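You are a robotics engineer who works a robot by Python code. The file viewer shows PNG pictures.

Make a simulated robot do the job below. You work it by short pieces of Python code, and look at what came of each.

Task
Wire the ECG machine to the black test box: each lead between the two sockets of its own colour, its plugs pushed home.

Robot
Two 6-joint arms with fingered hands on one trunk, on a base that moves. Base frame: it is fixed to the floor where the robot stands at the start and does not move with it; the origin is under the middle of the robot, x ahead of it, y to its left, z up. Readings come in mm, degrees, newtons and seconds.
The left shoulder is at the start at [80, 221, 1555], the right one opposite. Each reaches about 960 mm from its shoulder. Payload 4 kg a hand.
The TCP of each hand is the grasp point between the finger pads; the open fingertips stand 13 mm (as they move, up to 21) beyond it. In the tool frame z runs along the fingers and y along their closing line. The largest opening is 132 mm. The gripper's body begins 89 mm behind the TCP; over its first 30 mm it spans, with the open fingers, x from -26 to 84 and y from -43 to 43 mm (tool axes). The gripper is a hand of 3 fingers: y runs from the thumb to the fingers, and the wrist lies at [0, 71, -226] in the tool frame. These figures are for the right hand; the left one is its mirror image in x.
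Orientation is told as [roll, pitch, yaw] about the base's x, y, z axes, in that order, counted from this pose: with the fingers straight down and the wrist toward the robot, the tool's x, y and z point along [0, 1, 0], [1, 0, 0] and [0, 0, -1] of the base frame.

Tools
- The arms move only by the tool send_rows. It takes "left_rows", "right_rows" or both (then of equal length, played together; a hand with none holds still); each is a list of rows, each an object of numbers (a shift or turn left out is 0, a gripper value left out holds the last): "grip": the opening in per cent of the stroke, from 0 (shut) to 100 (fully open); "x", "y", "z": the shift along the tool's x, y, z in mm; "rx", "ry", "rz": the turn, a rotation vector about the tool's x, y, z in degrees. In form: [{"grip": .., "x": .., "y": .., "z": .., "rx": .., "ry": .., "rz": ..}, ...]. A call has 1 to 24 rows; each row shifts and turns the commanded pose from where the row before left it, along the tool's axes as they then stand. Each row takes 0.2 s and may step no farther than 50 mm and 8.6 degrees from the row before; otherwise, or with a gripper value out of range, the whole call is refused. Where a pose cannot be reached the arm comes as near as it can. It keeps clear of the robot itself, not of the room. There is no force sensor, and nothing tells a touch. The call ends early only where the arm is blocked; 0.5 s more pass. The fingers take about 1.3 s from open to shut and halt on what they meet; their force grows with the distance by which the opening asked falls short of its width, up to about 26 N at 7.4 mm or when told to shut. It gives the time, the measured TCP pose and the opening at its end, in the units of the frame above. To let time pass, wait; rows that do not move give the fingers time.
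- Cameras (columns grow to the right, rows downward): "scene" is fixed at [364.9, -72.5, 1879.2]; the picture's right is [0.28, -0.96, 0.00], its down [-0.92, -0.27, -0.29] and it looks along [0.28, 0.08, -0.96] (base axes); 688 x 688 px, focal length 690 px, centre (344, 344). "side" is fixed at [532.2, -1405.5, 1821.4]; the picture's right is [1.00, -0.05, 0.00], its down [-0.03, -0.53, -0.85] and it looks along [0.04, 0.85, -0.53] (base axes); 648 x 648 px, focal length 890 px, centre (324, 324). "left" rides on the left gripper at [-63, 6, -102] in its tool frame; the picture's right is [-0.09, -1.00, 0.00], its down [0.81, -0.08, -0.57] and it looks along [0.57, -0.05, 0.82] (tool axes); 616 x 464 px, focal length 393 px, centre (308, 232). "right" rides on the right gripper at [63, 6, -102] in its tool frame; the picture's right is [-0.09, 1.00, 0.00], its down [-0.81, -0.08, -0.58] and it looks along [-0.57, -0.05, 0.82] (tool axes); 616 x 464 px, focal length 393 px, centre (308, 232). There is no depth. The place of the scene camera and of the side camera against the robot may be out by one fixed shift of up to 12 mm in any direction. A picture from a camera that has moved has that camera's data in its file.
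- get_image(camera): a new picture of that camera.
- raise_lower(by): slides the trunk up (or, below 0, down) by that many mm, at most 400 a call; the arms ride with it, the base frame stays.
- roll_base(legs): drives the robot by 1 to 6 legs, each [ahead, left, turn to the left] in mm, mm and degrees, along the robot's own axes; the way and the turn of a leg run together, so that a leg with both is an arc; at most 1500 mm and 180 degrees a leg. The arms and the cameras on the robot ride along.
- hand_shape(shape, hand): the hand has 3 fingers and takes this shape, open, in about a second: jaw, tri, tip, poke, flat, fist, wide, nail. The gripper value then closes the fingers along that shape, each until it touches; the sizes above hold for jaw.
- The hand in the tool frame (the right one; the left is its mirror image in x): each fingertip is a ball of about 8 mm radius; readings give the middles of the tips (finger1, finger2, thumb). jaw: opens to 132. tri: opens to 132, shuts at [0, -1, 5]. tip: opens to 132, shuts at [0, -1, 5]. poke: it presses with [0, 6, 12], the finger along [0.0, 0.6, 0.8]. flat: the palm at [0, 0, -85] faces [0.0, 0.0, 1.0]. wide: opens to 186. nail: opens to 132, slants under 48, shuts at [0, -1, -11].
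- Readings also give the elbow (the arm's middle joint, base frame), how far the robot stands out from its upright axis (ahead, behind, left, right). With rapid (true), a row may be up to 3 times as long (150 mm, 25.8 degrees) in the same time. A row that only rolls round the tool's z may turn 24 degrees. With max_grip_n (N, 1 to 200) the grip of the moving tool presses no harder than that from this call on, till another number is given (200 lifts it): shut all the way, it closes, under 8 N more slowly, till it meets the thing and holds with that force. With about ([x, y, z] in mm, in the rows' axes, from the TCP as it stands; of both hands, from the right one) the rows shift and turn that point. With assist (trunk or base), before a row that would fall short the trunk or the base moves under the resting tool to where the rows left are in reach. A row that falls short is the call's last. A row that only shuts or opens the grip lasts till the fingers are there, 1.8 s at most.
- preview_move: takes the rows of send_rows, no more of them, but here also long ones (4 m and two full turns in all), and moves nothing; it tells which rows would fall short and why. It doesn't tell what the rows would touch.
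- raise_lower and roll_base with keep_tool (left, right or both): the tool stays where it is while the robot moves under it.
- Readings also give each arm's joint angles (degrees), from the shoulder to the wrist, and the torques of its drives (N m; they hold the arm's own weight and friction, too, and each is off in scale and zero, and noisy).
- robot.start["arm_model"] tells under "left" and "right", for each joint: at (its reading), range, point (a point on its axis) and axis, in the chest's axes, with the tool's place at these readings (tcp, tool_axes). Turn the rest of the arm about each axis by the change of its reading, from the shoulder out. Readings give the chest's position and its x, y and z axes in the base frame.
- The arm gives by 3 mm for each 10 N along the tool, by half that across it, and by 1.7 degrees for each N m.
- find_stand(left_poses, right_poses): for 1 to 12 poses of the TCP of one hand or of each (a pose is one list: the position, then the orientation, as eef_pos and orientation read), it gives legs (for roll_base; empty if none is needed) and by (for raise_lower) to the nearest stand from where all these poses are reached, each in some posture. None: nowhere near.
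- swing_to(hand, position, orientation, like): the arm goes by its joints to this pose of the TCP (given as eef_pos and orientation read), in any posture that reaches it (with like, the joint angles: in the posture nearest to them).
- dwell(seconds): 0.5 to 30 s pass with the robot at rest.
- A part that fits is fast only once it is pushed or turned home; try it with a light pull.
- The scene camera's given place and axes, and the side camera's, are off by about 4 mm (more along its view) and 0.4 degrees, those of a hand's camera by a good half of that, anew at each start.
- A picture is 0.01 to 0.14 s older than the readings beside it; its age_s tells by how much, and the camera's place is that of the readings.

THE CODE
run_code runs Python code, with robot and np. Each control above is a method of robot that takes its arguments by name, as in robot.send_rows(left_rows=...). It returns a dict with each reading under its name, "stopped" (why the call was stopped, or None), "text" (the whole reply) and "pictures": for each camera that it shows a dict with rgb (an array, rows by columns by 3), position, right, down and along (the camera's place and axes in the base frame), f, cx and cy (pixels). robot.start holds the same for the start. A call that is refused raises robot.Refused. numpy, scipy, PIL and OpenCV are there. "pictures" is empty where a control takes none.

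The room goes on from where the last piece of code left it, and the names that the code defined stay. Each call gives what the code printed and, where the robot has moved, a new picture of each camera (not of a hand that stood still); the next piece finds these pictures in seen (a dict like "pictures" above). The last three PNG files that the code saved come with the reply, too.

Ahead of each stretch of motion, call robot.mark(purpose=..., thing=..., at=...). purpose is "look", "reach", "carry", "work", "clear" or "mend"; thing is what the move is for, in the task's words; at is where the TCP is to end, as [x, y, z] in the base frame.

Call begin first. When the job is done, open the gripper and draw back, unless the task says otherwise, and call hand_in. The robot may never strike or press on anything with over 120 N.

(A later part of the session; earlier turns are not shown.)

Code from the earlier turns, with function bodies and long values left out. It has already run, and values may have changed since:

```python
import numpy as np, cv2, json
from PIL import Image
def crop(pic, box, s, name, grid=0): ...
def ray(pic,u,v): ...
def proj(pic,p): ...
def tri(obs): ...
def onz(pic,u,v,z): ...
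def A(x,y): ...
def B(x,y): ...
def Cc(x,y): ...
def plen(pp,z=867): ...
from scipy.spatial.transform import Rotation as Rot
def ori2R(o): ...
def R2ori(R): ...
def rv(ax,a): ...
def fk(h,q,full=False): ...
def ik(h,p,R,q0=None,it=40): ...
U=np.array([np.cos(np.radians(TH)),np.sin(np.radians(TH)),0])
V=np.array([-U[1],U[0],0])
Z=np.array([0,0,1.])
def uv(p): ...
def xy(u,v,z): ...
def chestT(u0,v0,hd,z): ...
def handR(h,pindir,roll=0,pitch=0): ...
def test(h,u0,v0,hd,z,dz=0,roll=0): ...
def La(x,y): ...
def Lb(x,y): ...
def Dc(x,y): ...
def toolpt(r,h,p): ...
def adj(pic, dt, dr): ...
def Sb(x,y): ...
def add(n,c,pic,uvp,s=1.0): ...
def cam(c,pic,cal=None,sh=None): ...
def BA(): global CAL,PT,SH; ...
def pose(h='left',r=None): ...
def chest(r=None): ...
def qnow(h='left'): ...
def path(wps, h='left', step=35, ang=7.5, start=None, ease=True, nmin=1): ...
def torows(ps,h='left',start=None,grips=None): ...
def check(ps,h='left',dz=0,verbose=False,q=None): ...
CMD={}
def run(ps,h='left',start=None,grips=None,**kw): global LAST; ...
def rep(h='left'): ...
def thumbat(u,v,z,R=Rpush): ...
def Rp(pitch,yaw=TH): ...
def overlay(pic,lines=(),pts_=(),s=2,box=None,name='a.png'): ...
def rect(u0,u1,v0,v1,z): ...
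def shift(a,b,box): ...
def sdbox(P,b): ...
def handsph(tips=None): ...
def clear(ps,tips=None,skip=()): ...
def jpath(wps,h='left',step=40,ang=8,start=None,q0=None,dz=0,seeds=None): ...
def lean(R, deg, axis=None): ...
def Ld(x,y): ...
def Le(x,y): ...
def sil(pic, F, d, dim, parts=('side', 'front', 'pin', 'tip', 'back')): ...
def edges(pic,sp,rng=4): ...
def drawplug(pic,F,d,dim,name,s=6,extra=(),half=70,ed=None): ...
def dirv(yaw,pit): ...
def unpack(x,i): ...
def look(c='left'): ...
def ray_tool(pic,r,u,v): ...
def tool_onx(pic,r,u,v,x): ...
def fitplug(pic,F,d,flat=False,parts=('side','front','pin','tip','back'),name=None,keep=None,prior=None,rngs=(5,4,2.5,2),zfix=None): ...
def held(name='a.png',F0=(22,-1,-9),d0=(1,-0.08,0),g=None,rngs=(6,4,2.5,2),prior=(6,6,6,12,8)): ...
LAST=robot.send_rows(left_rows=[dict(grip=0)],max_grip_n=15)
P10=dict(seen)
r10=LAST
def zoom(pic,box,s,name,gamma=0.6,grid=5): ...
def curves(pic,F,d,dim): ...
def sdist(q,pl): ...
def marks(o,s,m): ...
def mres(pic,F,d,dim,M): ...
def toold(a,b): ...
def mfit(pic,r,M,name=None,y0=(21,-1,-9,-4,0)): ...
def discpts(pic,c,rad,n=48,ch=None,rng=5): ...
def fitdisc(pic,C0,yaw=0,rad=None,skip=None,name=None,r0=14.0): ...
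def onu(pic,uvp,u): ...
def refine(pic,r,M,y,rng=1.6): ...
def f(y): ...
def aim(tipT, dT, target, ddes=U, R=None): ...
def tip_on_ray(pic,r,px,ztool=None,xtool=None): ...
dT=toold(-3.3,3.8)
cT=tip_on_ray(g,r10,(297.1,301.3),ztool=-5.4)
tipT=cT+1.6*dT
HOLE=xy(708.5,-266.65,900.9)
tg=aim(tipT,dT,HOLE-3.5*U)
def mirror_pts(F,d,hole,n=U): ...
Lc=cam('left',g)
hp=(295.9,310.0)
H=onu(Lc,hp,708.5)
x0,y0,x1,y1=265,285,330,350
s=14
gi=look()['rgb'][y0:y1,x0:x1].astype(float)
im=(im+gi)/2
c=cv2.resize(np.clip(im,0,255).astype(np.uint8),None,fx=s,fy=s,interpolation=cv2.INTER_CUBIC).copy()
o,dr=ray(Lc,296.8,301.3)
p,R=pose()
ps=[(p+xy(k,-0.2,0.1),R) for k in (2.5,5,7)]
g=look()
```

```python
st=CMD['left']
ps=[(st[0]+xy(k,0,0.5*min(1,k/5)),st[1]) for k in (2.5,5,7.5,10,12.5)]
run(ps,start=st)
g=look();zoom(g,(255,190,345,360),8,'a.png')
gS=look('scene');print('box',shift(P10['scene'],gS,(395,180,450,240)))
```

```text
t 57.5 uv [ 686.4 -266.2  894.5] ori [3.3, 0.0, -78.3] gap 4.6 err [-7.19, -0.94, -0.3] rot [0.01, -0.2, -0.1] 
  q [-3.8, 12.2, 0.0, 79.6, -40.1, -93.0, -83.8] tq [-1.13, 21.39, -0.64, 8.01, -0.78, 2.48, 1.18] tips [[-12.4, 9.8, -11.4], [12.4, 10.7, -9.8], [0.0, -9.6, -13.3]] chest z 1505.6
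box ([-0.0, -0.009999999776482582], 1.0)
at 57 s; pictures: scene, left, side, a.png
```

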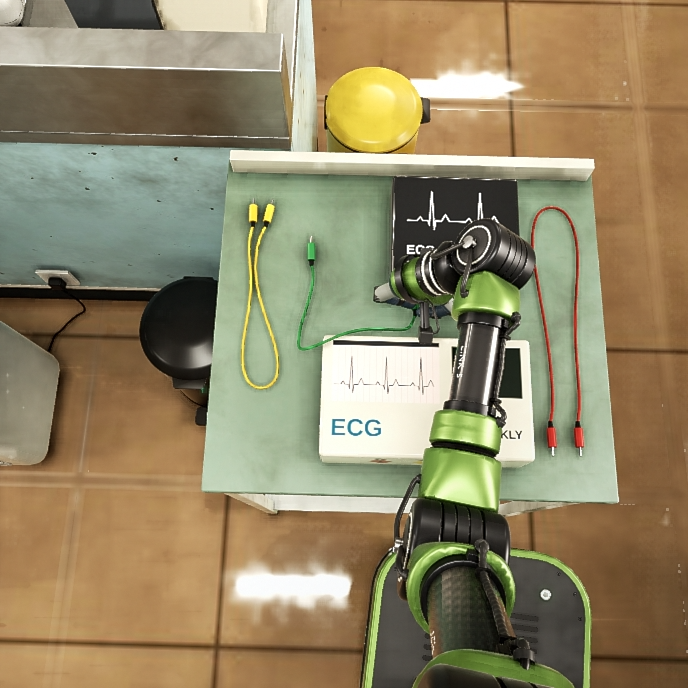

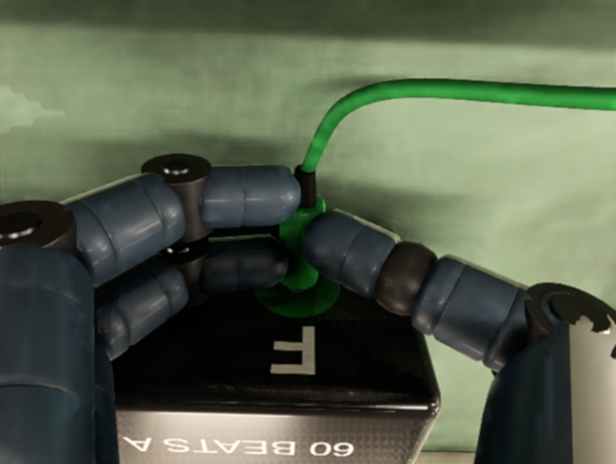

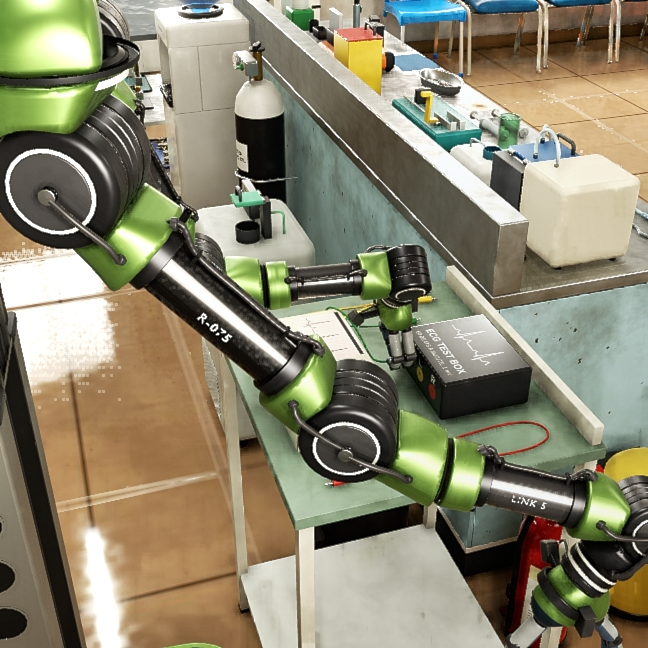

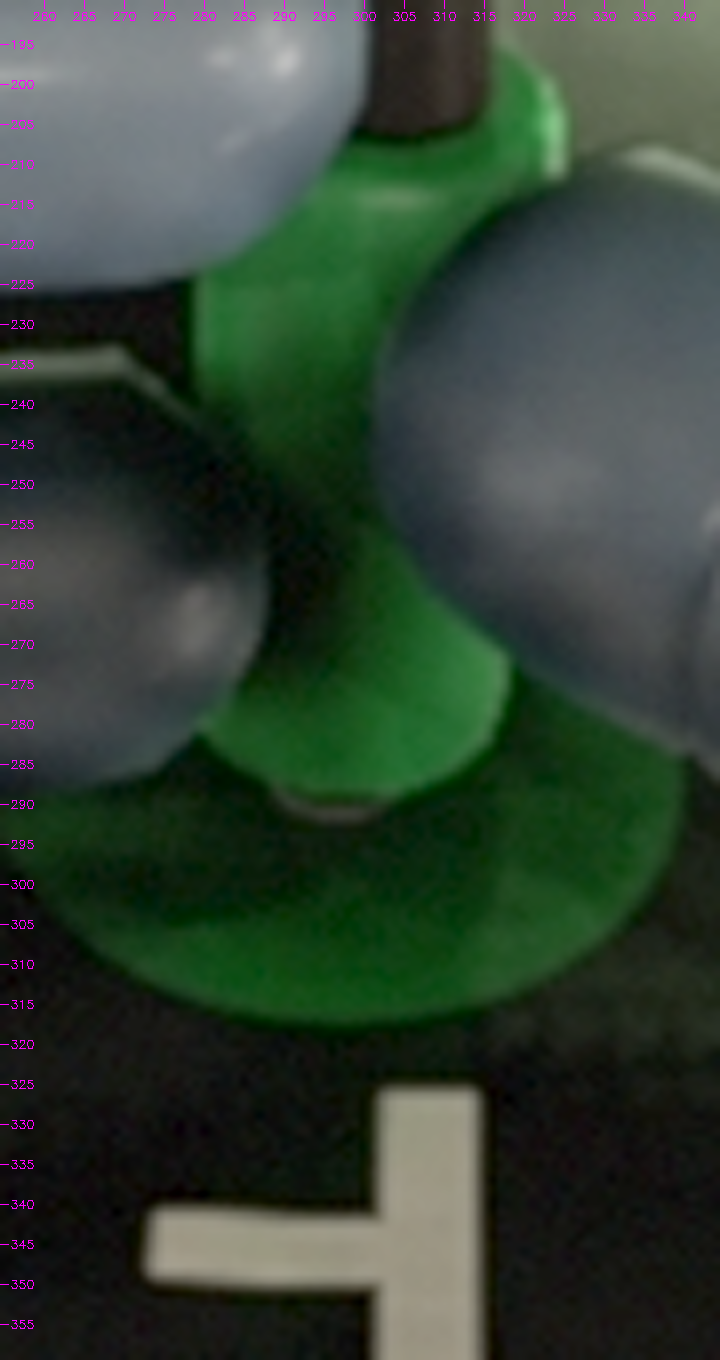

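```python
st=CMD['left']
ps=[(st[0]+xy(k,0,0),st[1]) for k in (1.5,3)]
run(ps,start=st)
g=look();zoom(g,(255,190,345,360),8,'a.png')
gS=look('scene');print('box',shift(P10['scene'],gS,(395,180,450,230)))
```

```text
t 58.3 uv [ 691.3 -265.5  894.2] ori [3.3, -0.1, -78.4] gap 4.6 err [-5.26, -0.26, -0.6] rot [-0.1, -0.2, -0.01] 
  q [-3.7, 12.9, 0.0, 78.7, -40.1, -92.8, -83.7] tq [-1.44, 20.27, -0.48, 7.91, -0.56, 2.07, 1.01] tips [[-12.4, 9.8, -11.4], [12.4, 10.7, -9.8], [0.0, -9.6, -13.3]] chest z 1505.4
box ([0.05000000074505806, -0.5899999737739563], 0.988)
at 58 s; pictures: scene, left, side, a.png
```

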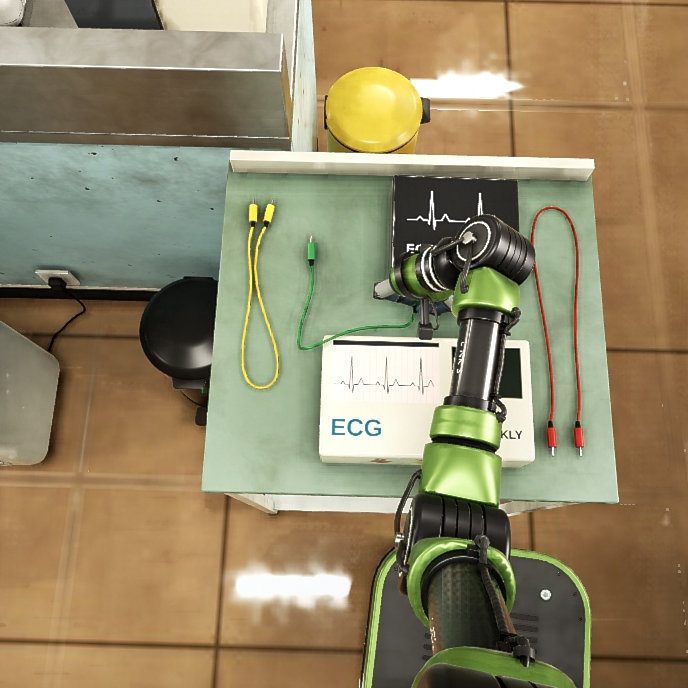

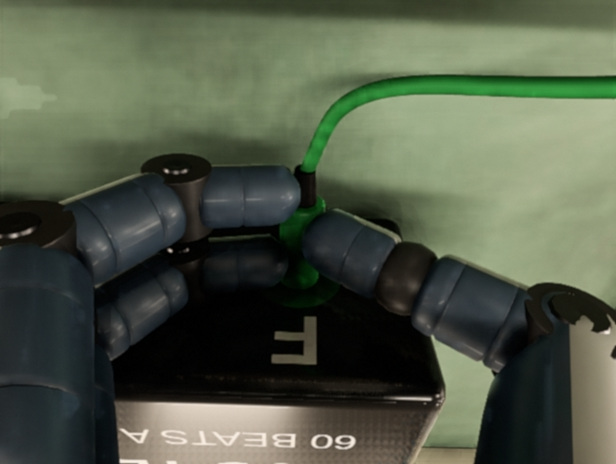

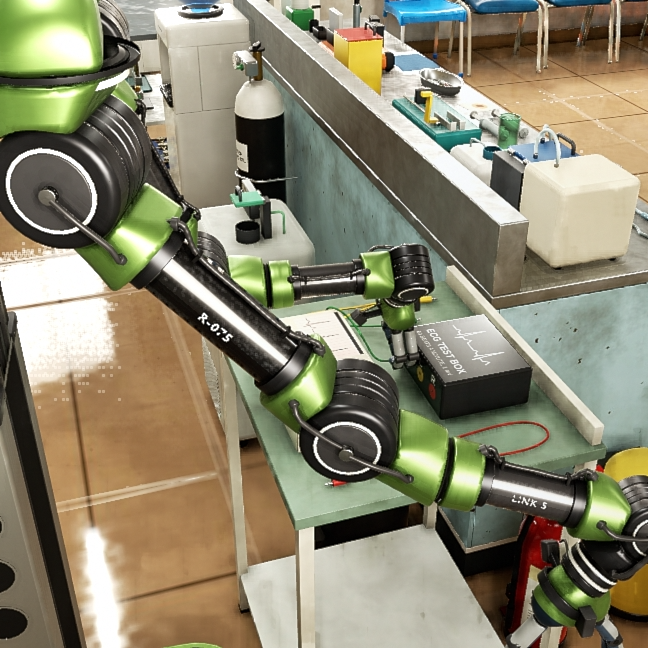

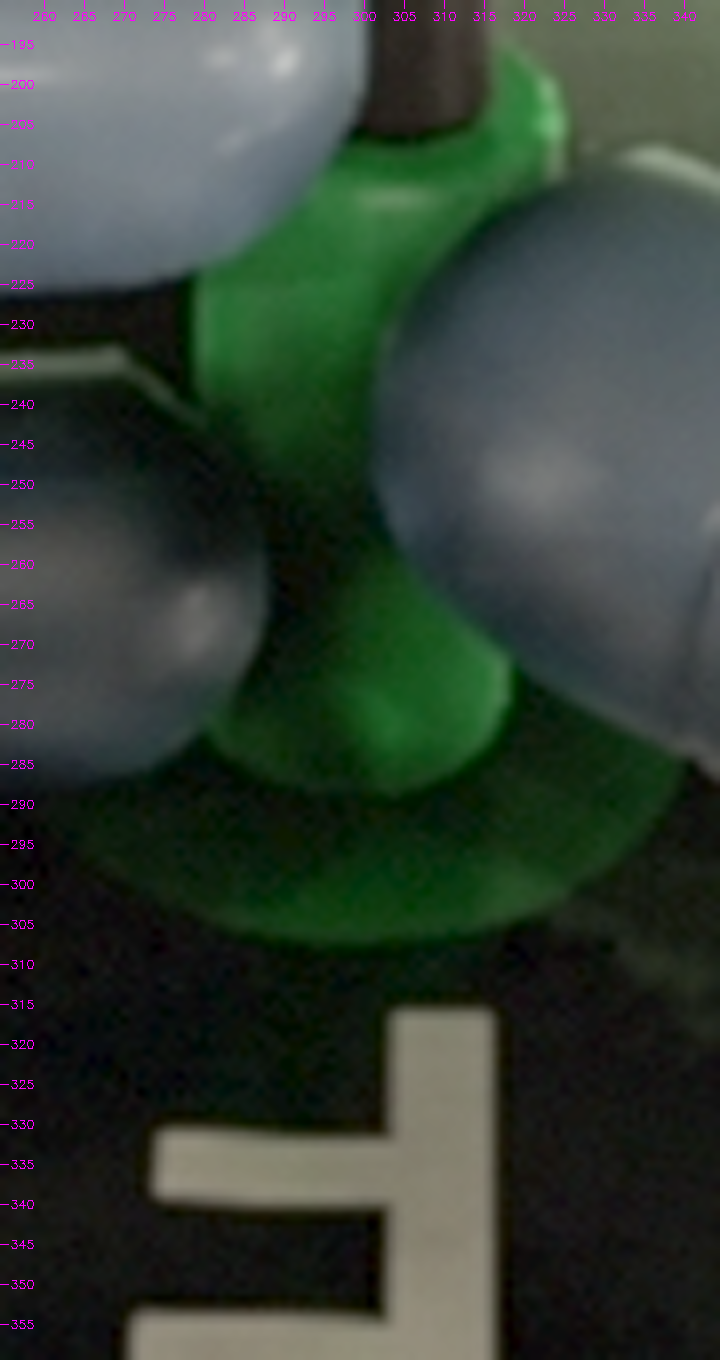

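```python
gH=g
st=CMD['left']
ps=[(st[0]+xy(k,0,0),st[1]) for k in (-4,-7.8)]
robot.mark(purpose='work',thing='green lead',at=list(ps[-1][0]))
run(ps,start=st)
g=look()
a=gH['rgb'][190:360,255:345];b=g['rgb'][190:360,255:345]
Image.fromarray(cv2.resize((255*(np.hstack([a,b])/255.)**0.55).astype(np.uint8),None,fx=7,fy=7,interpolation=cv2.INTER_CUBIC)).save('a.png')
print('label shift',shift(gH,g,(262,308,330,372)),'plug shift',shift(gH,g,(296,192,332,222)))
```

```text
t 59.1 uv [ 691.5 -266.5  895.4] ori [3.8, -0.1, -78.4] gap 4.4 err [2.7, -1.23, 0.6] rot [-0.1, 0.3, -0.01] 
  q [-3.8, 12.2, 0.0, 80.0, -40.1, -93.0, -83.7] tq [-1.86, 11.23, -0.49, 5.45, 0.11, -1.09, -0.39] tips [[-12.4, 9.8, -11.4], [12.4, 10.7, -9.8], [0.0, -9.6, -13.3]] chest z 1504.9
label shift ([2.740000009536743, -1.7599999904632568], 0.994) plug shift ([0.3100000023841858, 0.800000011920929], 0.966)
at 59 s; pictures: scene, side, a.png
```

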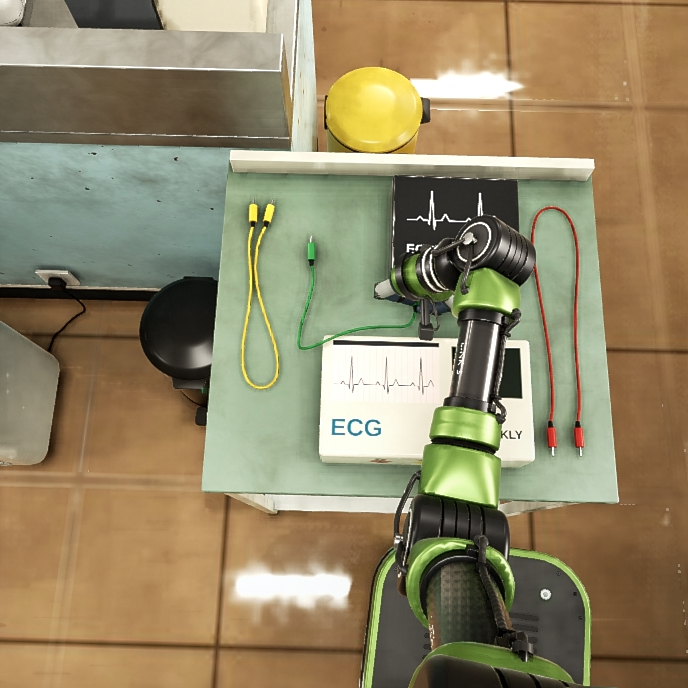

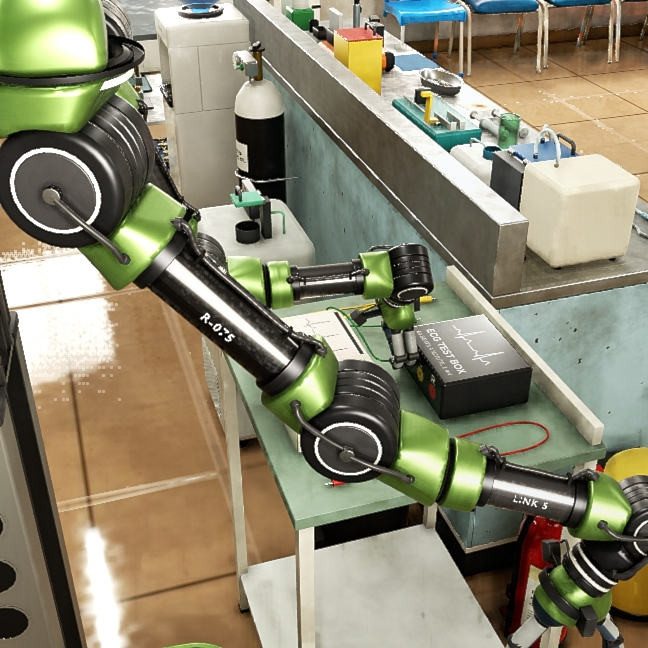

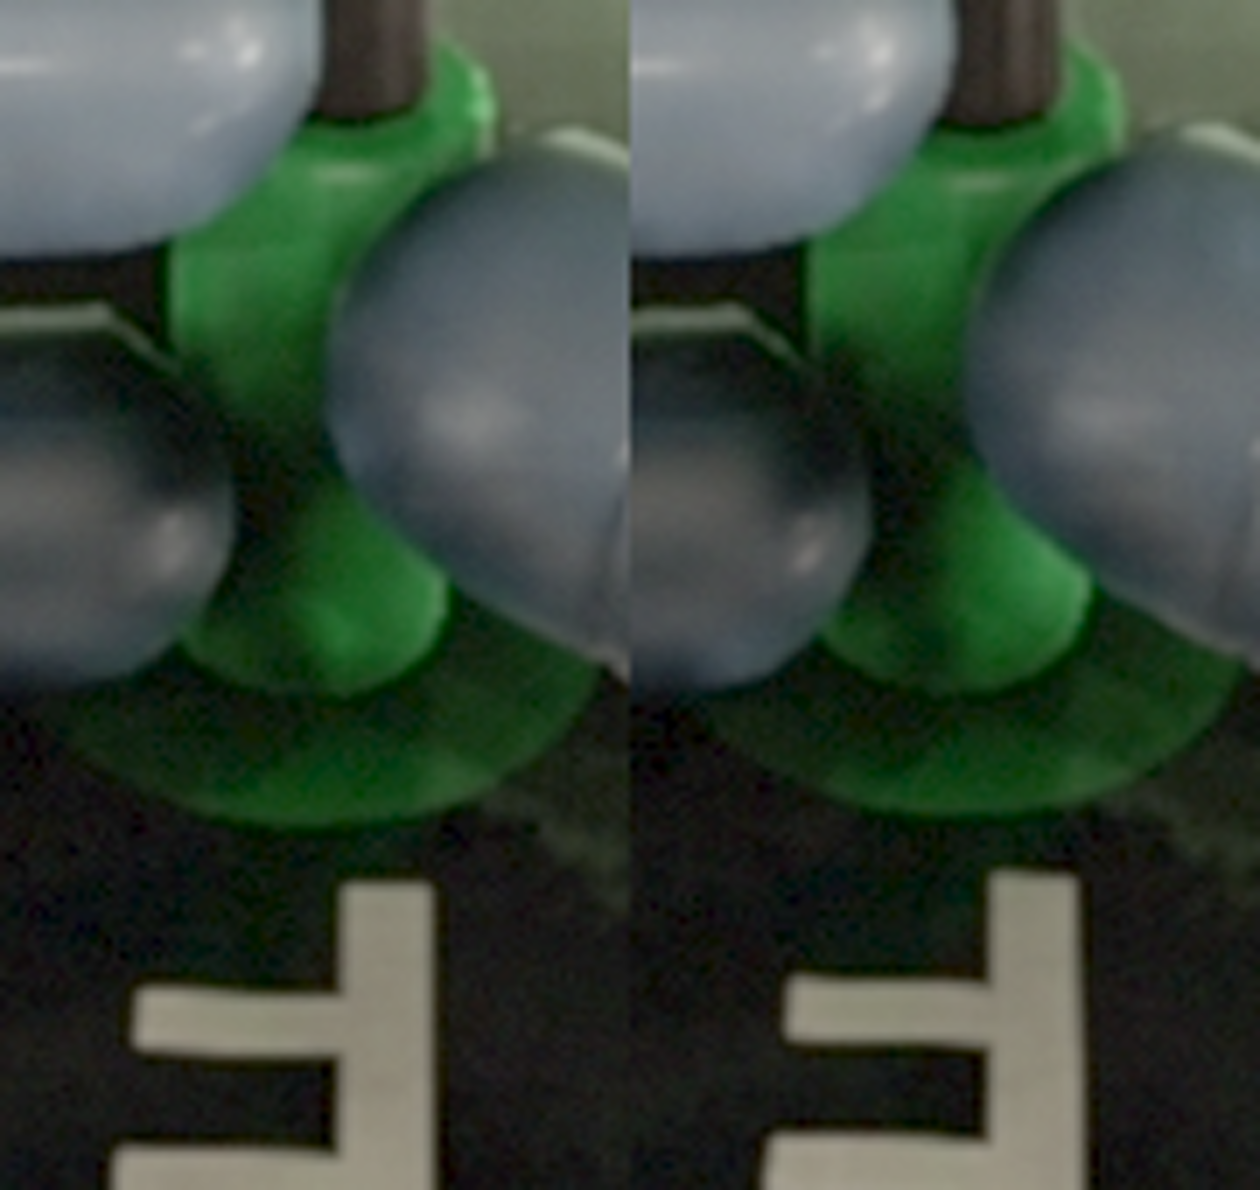

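```python
Sc=cam('scene',look('scene'));ZP=867.8
def scene_plug(Sc,tip_px,rel_px,z=ZP):
    t=onz(Sc,*tip_px,z);r_=onz(Sc,*rel_px,z);d=(t-r_);L=np.linalg.norm(d);d/=L
    F=(t+r_)/2+12.2*d;print('scene plug: front',uv(F),'dir %.1f len %.1f'%(np.degrees(np.arctan2(d@V,d@U)),L));return F,d
crop(Sc,(290,225,335,280),16,'b.png',5)
st=CMD['left'];p,R=pose()
robot.mark(purpose='clear',thing='green lead',at=list(p+xy(-6,0,25)))
ps=[(p+xy(-0.5,0,0),st[1])]*2+[(p+xy(-3,0,6),st[1]),(p+xy(-6,0,16),st[1])]
run(ps,start=st,grips=[14,16,17,17])
g=look();zoom(g,(240,150,360,330),7,'a.png')
```

```text
t 61.1 uv [ 685.4 -266.8  910.8] ori [3.5, -0.3, -78.4] gap 21.5 err [-0.07, -0.28, -0.6] rot [-0.3, -0.0, -0.02] 
  q [-4.0, 11.4, 0.0, 83.7, -40.2, -95.4, -85.5] tq [-1.48, 13.32, -0.71, 6.06, -0.49, -0.32, -0.01] tips [[-11.5, 20.0, -10.7], [12.2, 18.7, -10.0], [0.7, -20.0, -12.6]] chest z 1504.3
at 61 s; pictures: scene, left, side, b.png, a.png
```

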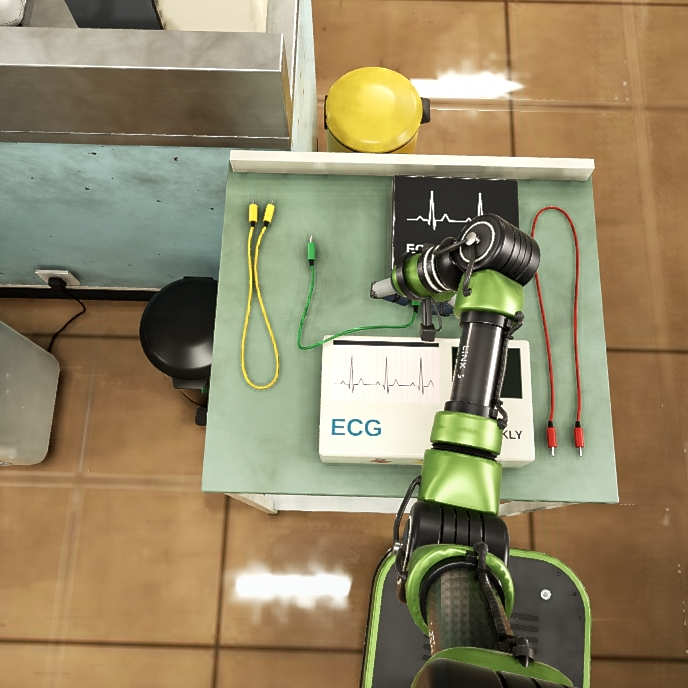

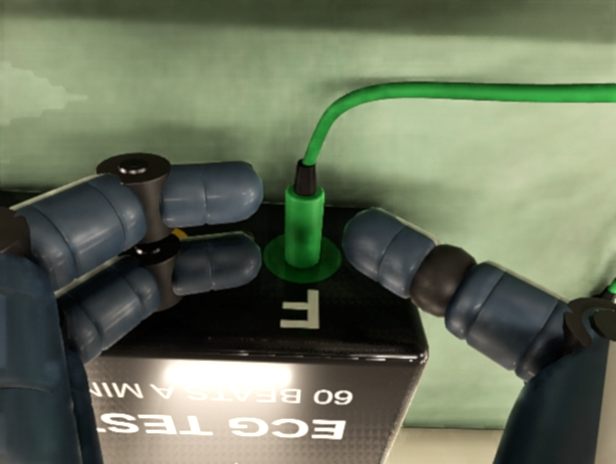

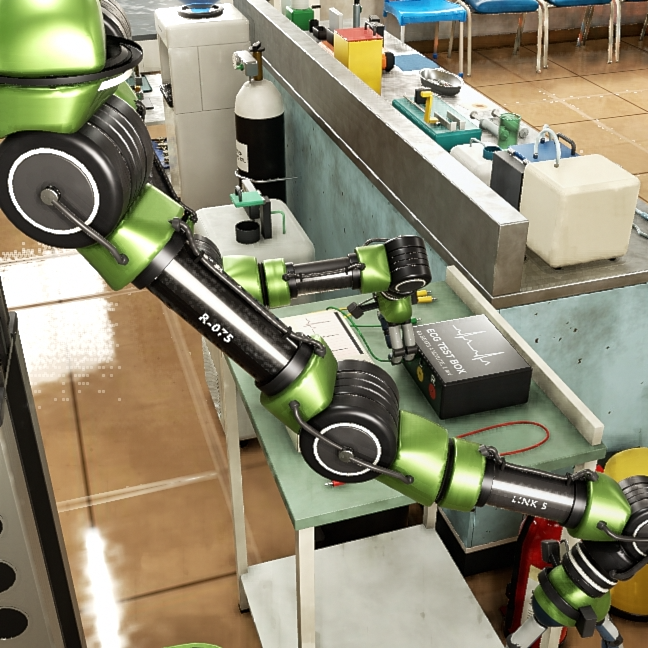

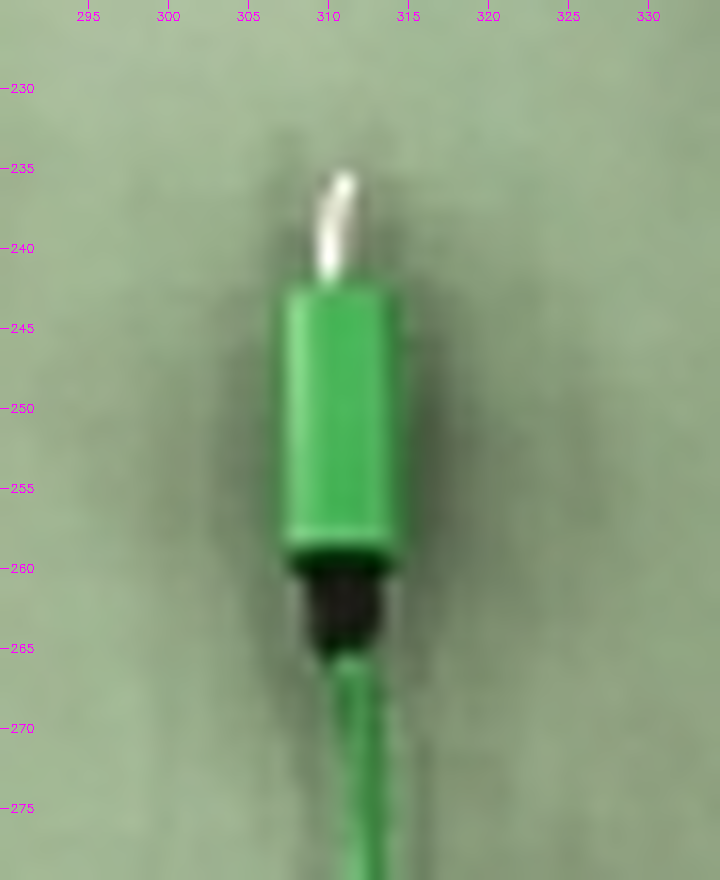

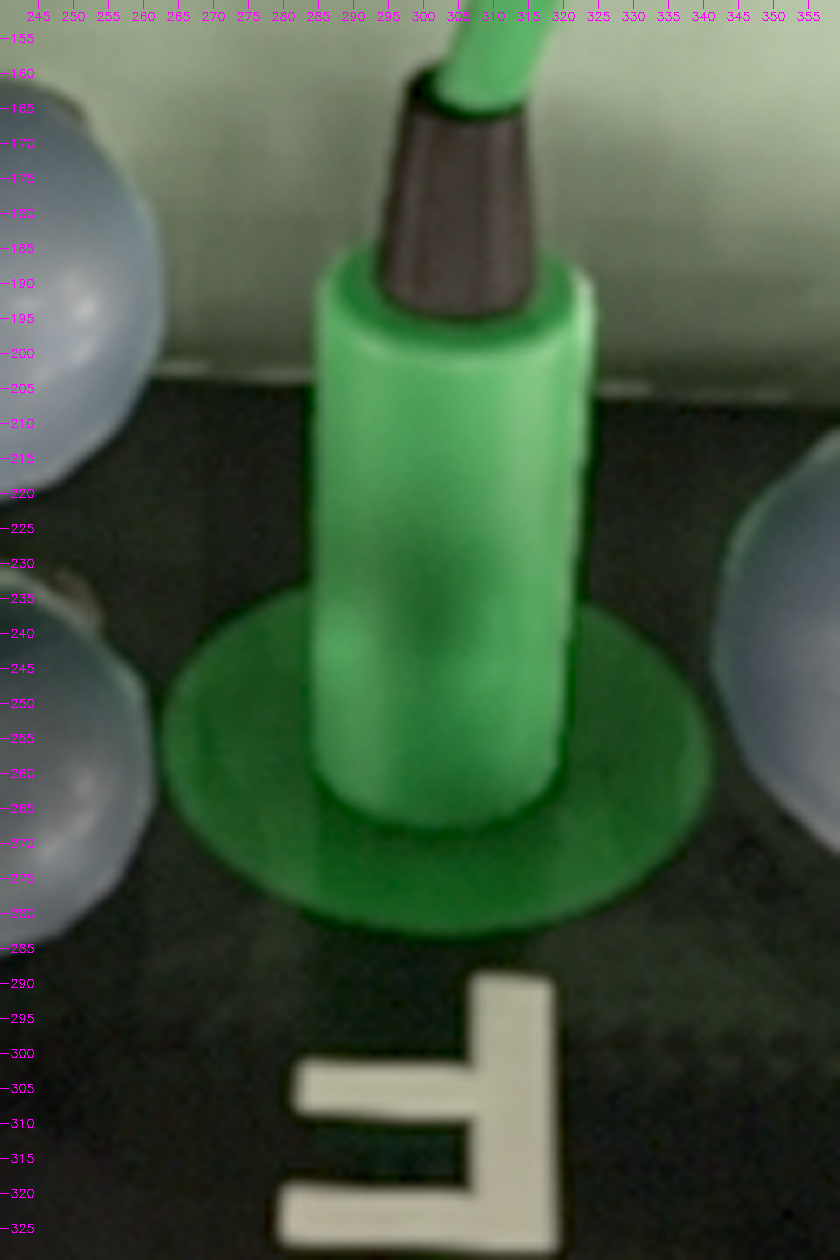

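```python
F2,d2=scene_plug(Sc,(310.7,235.3),(311.2,265.3))
def grasp_pose(F,d,gr=21.5,z=857.5,off=0.0,pitch=0,roll=0):
    R=handR('left',np.degrees(np.arctan2(d@V,d@U)),roll,pitch);dh=np.array([d[0],d[1],0]);dh/=np.linalg.norm(dh)
    m=F-gr*dh;m[2]=z+11;return m-R@np.array([0,-0.6+off,-11]),R
gp=grasp_pose(F2,d2)
ps=path([(xy(682,-262,950),handR('left',-2,0,2)),(xy(700,-205,958),handR('left',0)),(xy(760,-125,925),gp[1]),(gp[0]+Z*22,gp[1])],step=32)
w=check(ps);clear(ps[1:]);check([gp],q=w[2])
pv=robot.preview_move(left_rows=torows(ps[:24]));print(pv['text'])
if 'would fall short' not in pv['text']:
    robot.mark(purpose='reach',thing='green lead',at=list(ps[-1][0]))
    run(ps)
    g=look();Lc=cam('left',g)
    F2,d2=fitplug(Lc,F2,d2,name='a.png',rngs=(10,6,4,2.5,2))
    p,R=pose();print('in tool',R.T@(F2-p))
```

```text
scene plug: front [ 794.8 -104.   867.8] dir 3.5 len 51.3
check: rows 10 margin 13.2 max joint step 9.7 err 0.0 end q [ 14.2  34.3  43.2 -41.  -77.4 -85.5]
clear {'ecg': (41.4, 0, [-12.0, 20.0, -11.0]), 'box': (17.5, 0, [12.0, 19.0, -10.0]), 'rail': (123.3, 8, [48.0, 0.0, -120.0]), 'table': (20.5, 8, [12.0, 19.0, -10.0])}
check: rows 1 margin 32.3 max joint step 8.9 err 0.0 end q [ 14.2  37.1  34.3 -42.1 -72.8 -81.3]
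every row is in reach
left fingertips at the last pose, as now bent (base frame): [[770.0, 70.0, 891.0], [793.0, 77.0, 891.0], [769.0, 111.0, 893.0]]
t 63.7 uv [ 775.7 -107.2  880.9] ori [0.2, 0.1, -72.1] gap 21.5 err [2.31, -1.32, 1.4] rot [0.1, 0.2, 0.16] 
  q [14.0, 33.1, 0.0, 45.7, -40.9, -78.1, -86.0] tq [-1.19, 20.4, -0.42, 5.38, -0.51, -0.19, 0.09] tips [[-11.5, 20.0, -10.7], [12.2, 18.7, -10.0], [0.7, -20.0, -12.6]] chest z 1505.2
plug [ 793.8 -102.9  868.1    3.3   -0. ] rms 0.89
in tool [18.2 -3.2 12.8]
at 64 s; pictures: scene, left, side, a.png
```

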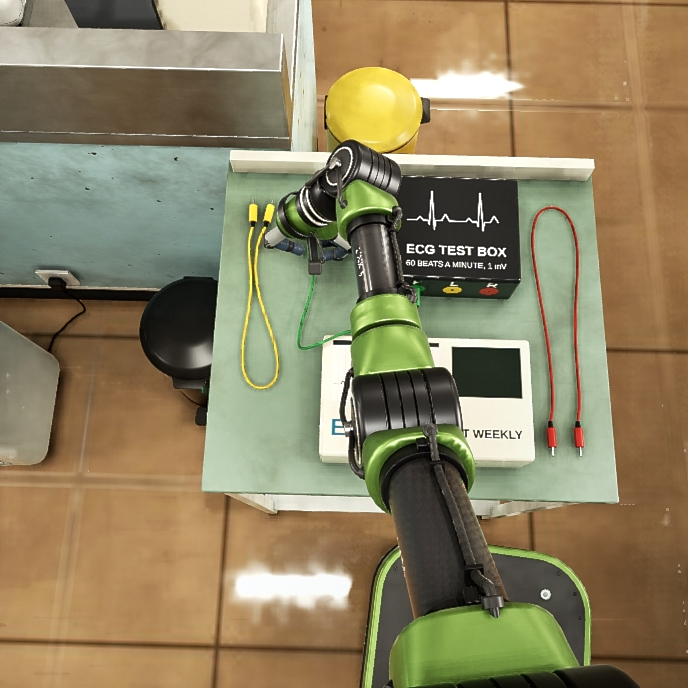

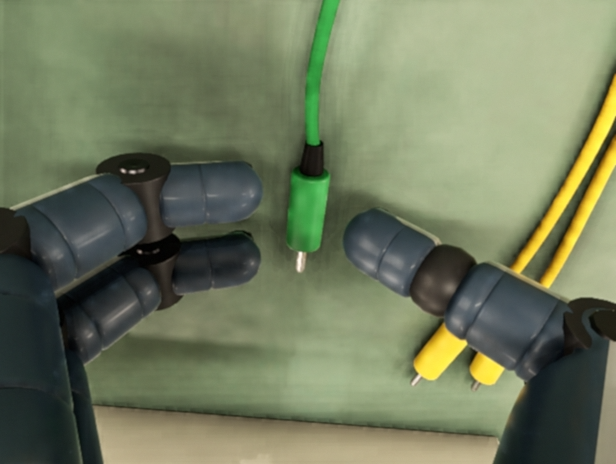

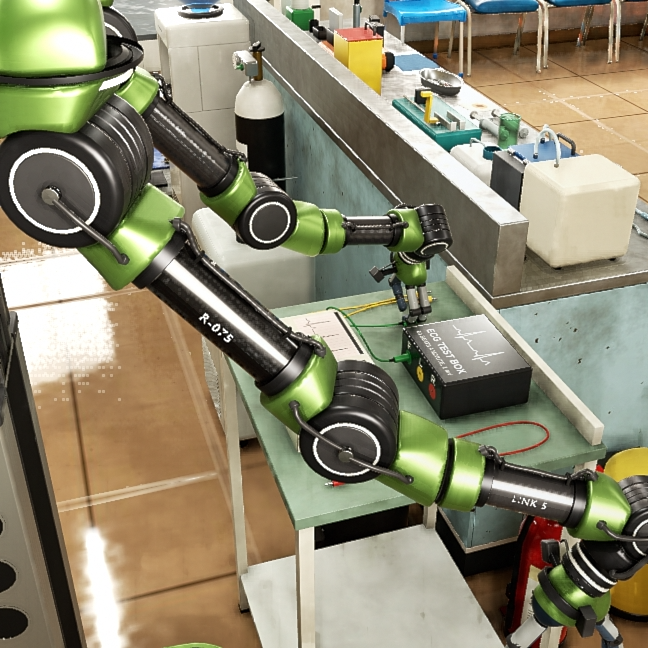

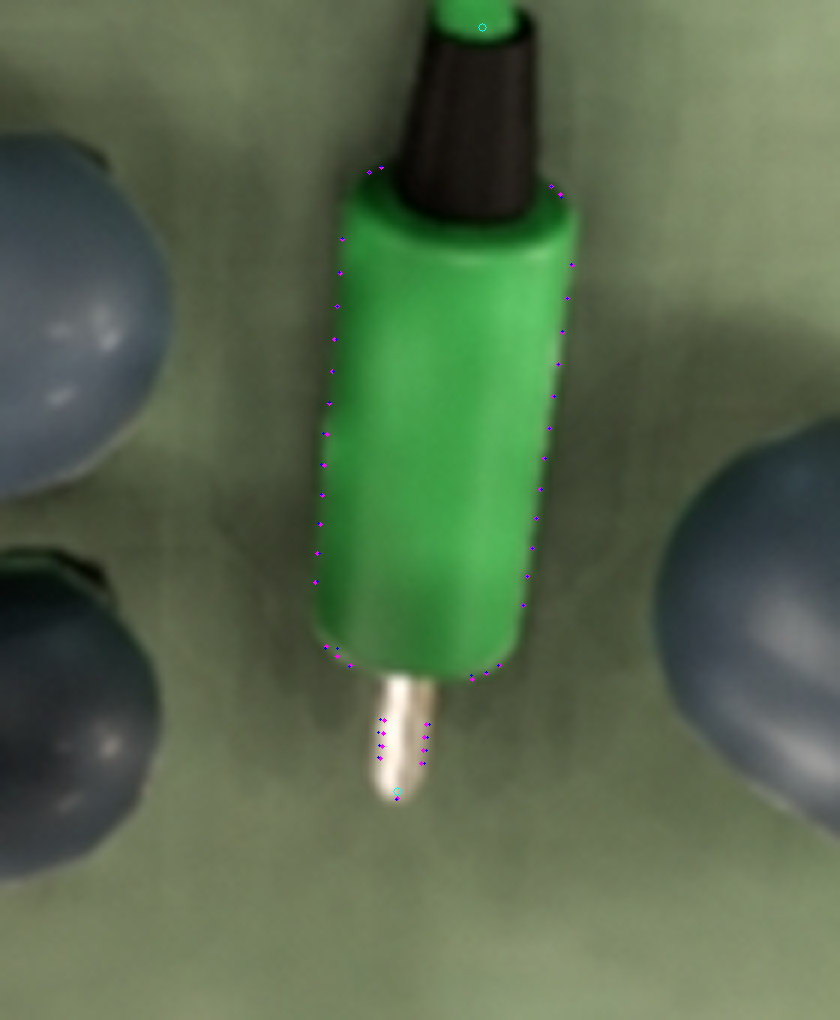

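```python
gp=grasp_pose(F2,d2,gr=22,z=855.3,roll=-4)
p,R=pose()
ps=path([(gp[0]+Z*10,gp[1]),gp],step=8,ang=3)
robot.mark(purpose='reach',thing='green lead',at=list(gp[0]))
run(ps)
g=look();Lc=cam('left',g)
F2b,d2b=fitplug(Lc,F2,d2,name='a.png',rngs=(6,4,2.5,2))
p,R=pose();print('in tool',R.T@(F2b-p))
```

```text
t 65.3 uv [ 771.4 -103.6  857.5] ori [-0.1, -3.4, -72.0] gap 22.2 err [-0.51, 1.91, 2.13] rot [0.6, -0.09, -0.13] 
  q [15.8, 35.0, 0.0, 39.0, -38.1, -73.3, -85.3] tq [-3.08, 16.09, -0.56, 3.01, 0.7, 0.07, 0.2] tips [[-11.5, 20.0, -10.7], [12.2, 18.7, -10.0], [0.2, -19.2, -12.6]] chest z 1505.2
plug [ 793.7 -103.   868.4    3.1   -0.2] rms 1.30
in tool [ 22.3   1.4 -10.9]
at 65 s; pictures: scene, left, side, a.png
```

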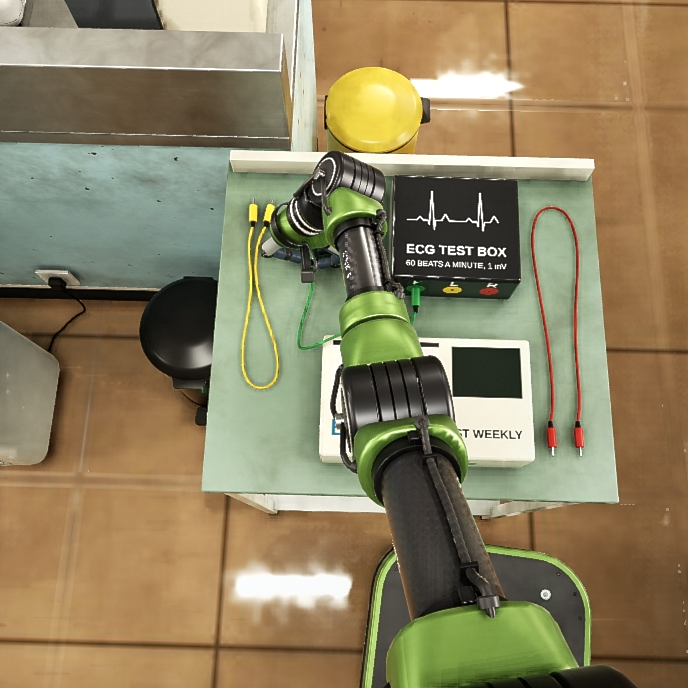

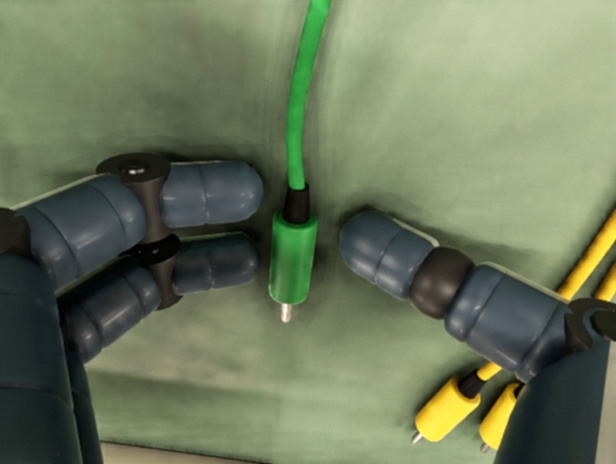

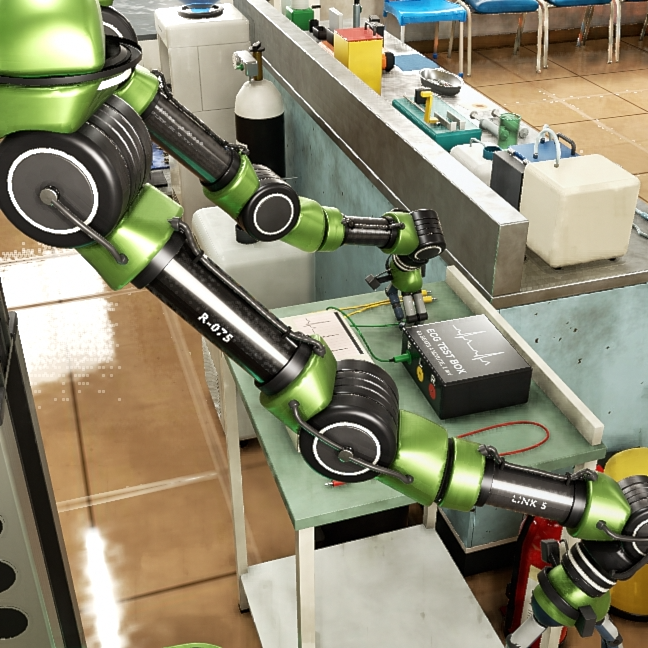

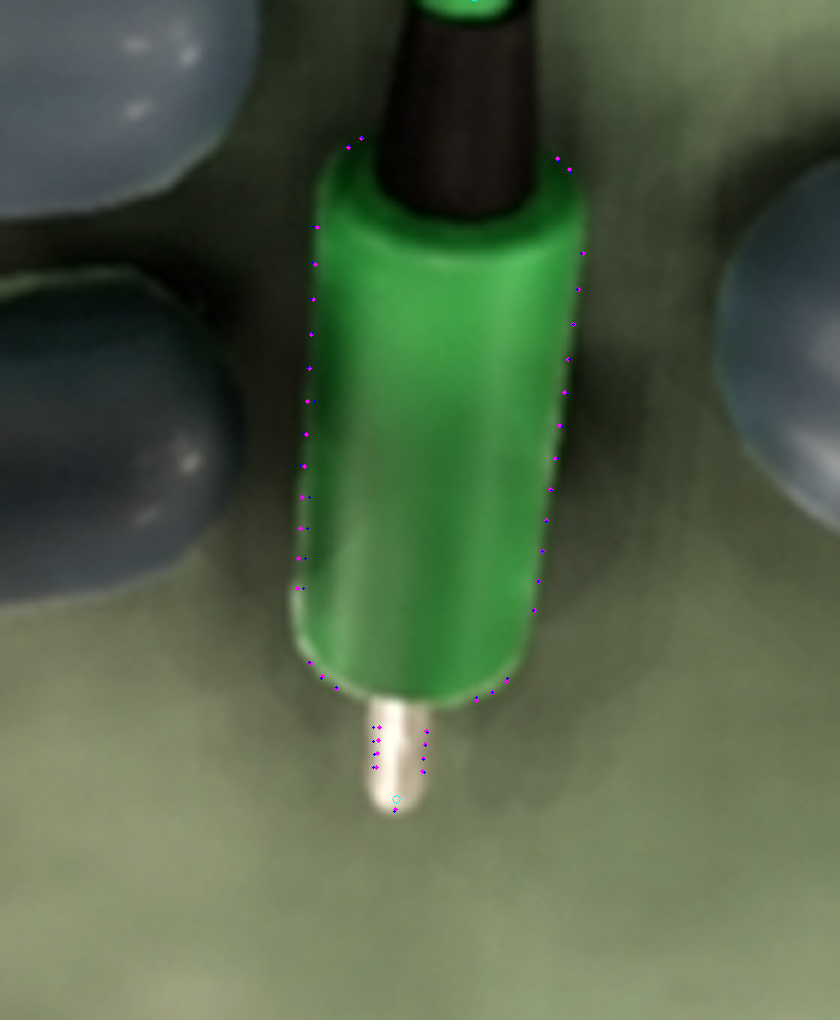

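```python
LAST=robot.send_rows(left_rows=[dict(grip=0)],max_grip_n=5);rep()
g0=look()
st=CMD['left']
ps=[(st[0]+Z*k,st[1]) for k in (6,14,22,32)]
robot.mark(purpose='carry',thing='green lead',at=list(ps[-1][0]))
run(ps,start=st)
g=look()
def side_by(pics,box=(255,175,350,335),s=6,name='a.png',gamma=0.7):
    x0,y0,x1,y1=box
    Image.fromarray(cv2.resize((255*(np.hstack([q['rgb'][y0:y1,x0:x1] for q in pics])/255.)**gamma).astype(np.uint8),None,fx=s,fy=s,interpolation=cv2.INTER_CUBIC)).save(name)
side_by([g0,g])
```

```text
t 66.4 uv [ 771.6 -105.   857.8] ori [-0.1, -3.6, -72.1] gap 8.1 err [-0.35, 0.53, 2.43] rot [0.4, -0.1, -0.03] 
  q [15.8, 35.2, 0.0, 38.6, -38.0, -73.0, -85.3] tq [-2.22, 15.91, -0.73, 3.11, 0.58, -0.02, 0.07] tips [[-11.9, 9.7, -11.3], [11.5, 11.0, -9.5], [-0.3, -12.5, -13.0]] chest z 1505.1
t 67.8 uv [ 769.7 -103.8  886.7] ori [-0.2, -3.9, -72.1] gap 7.4 err [-2.21, 1.74, -0.67] rot [0.1, -0.2, -0.03] 
  q [15.9, 31.8, 0.0, 49.8, -36.6, -79.2, -90.3] tq [-0.87, 19.5, -0.76, 5.72, -0.34, -0.35, -0.02] tips [[-11.9, 9.7, -11.3], [12.5, 10.7, -11.4], [-0.3, -12.5, -13.0]] chest z 1505.3
at 68 s; pictures: scene, left, side, a.png
```

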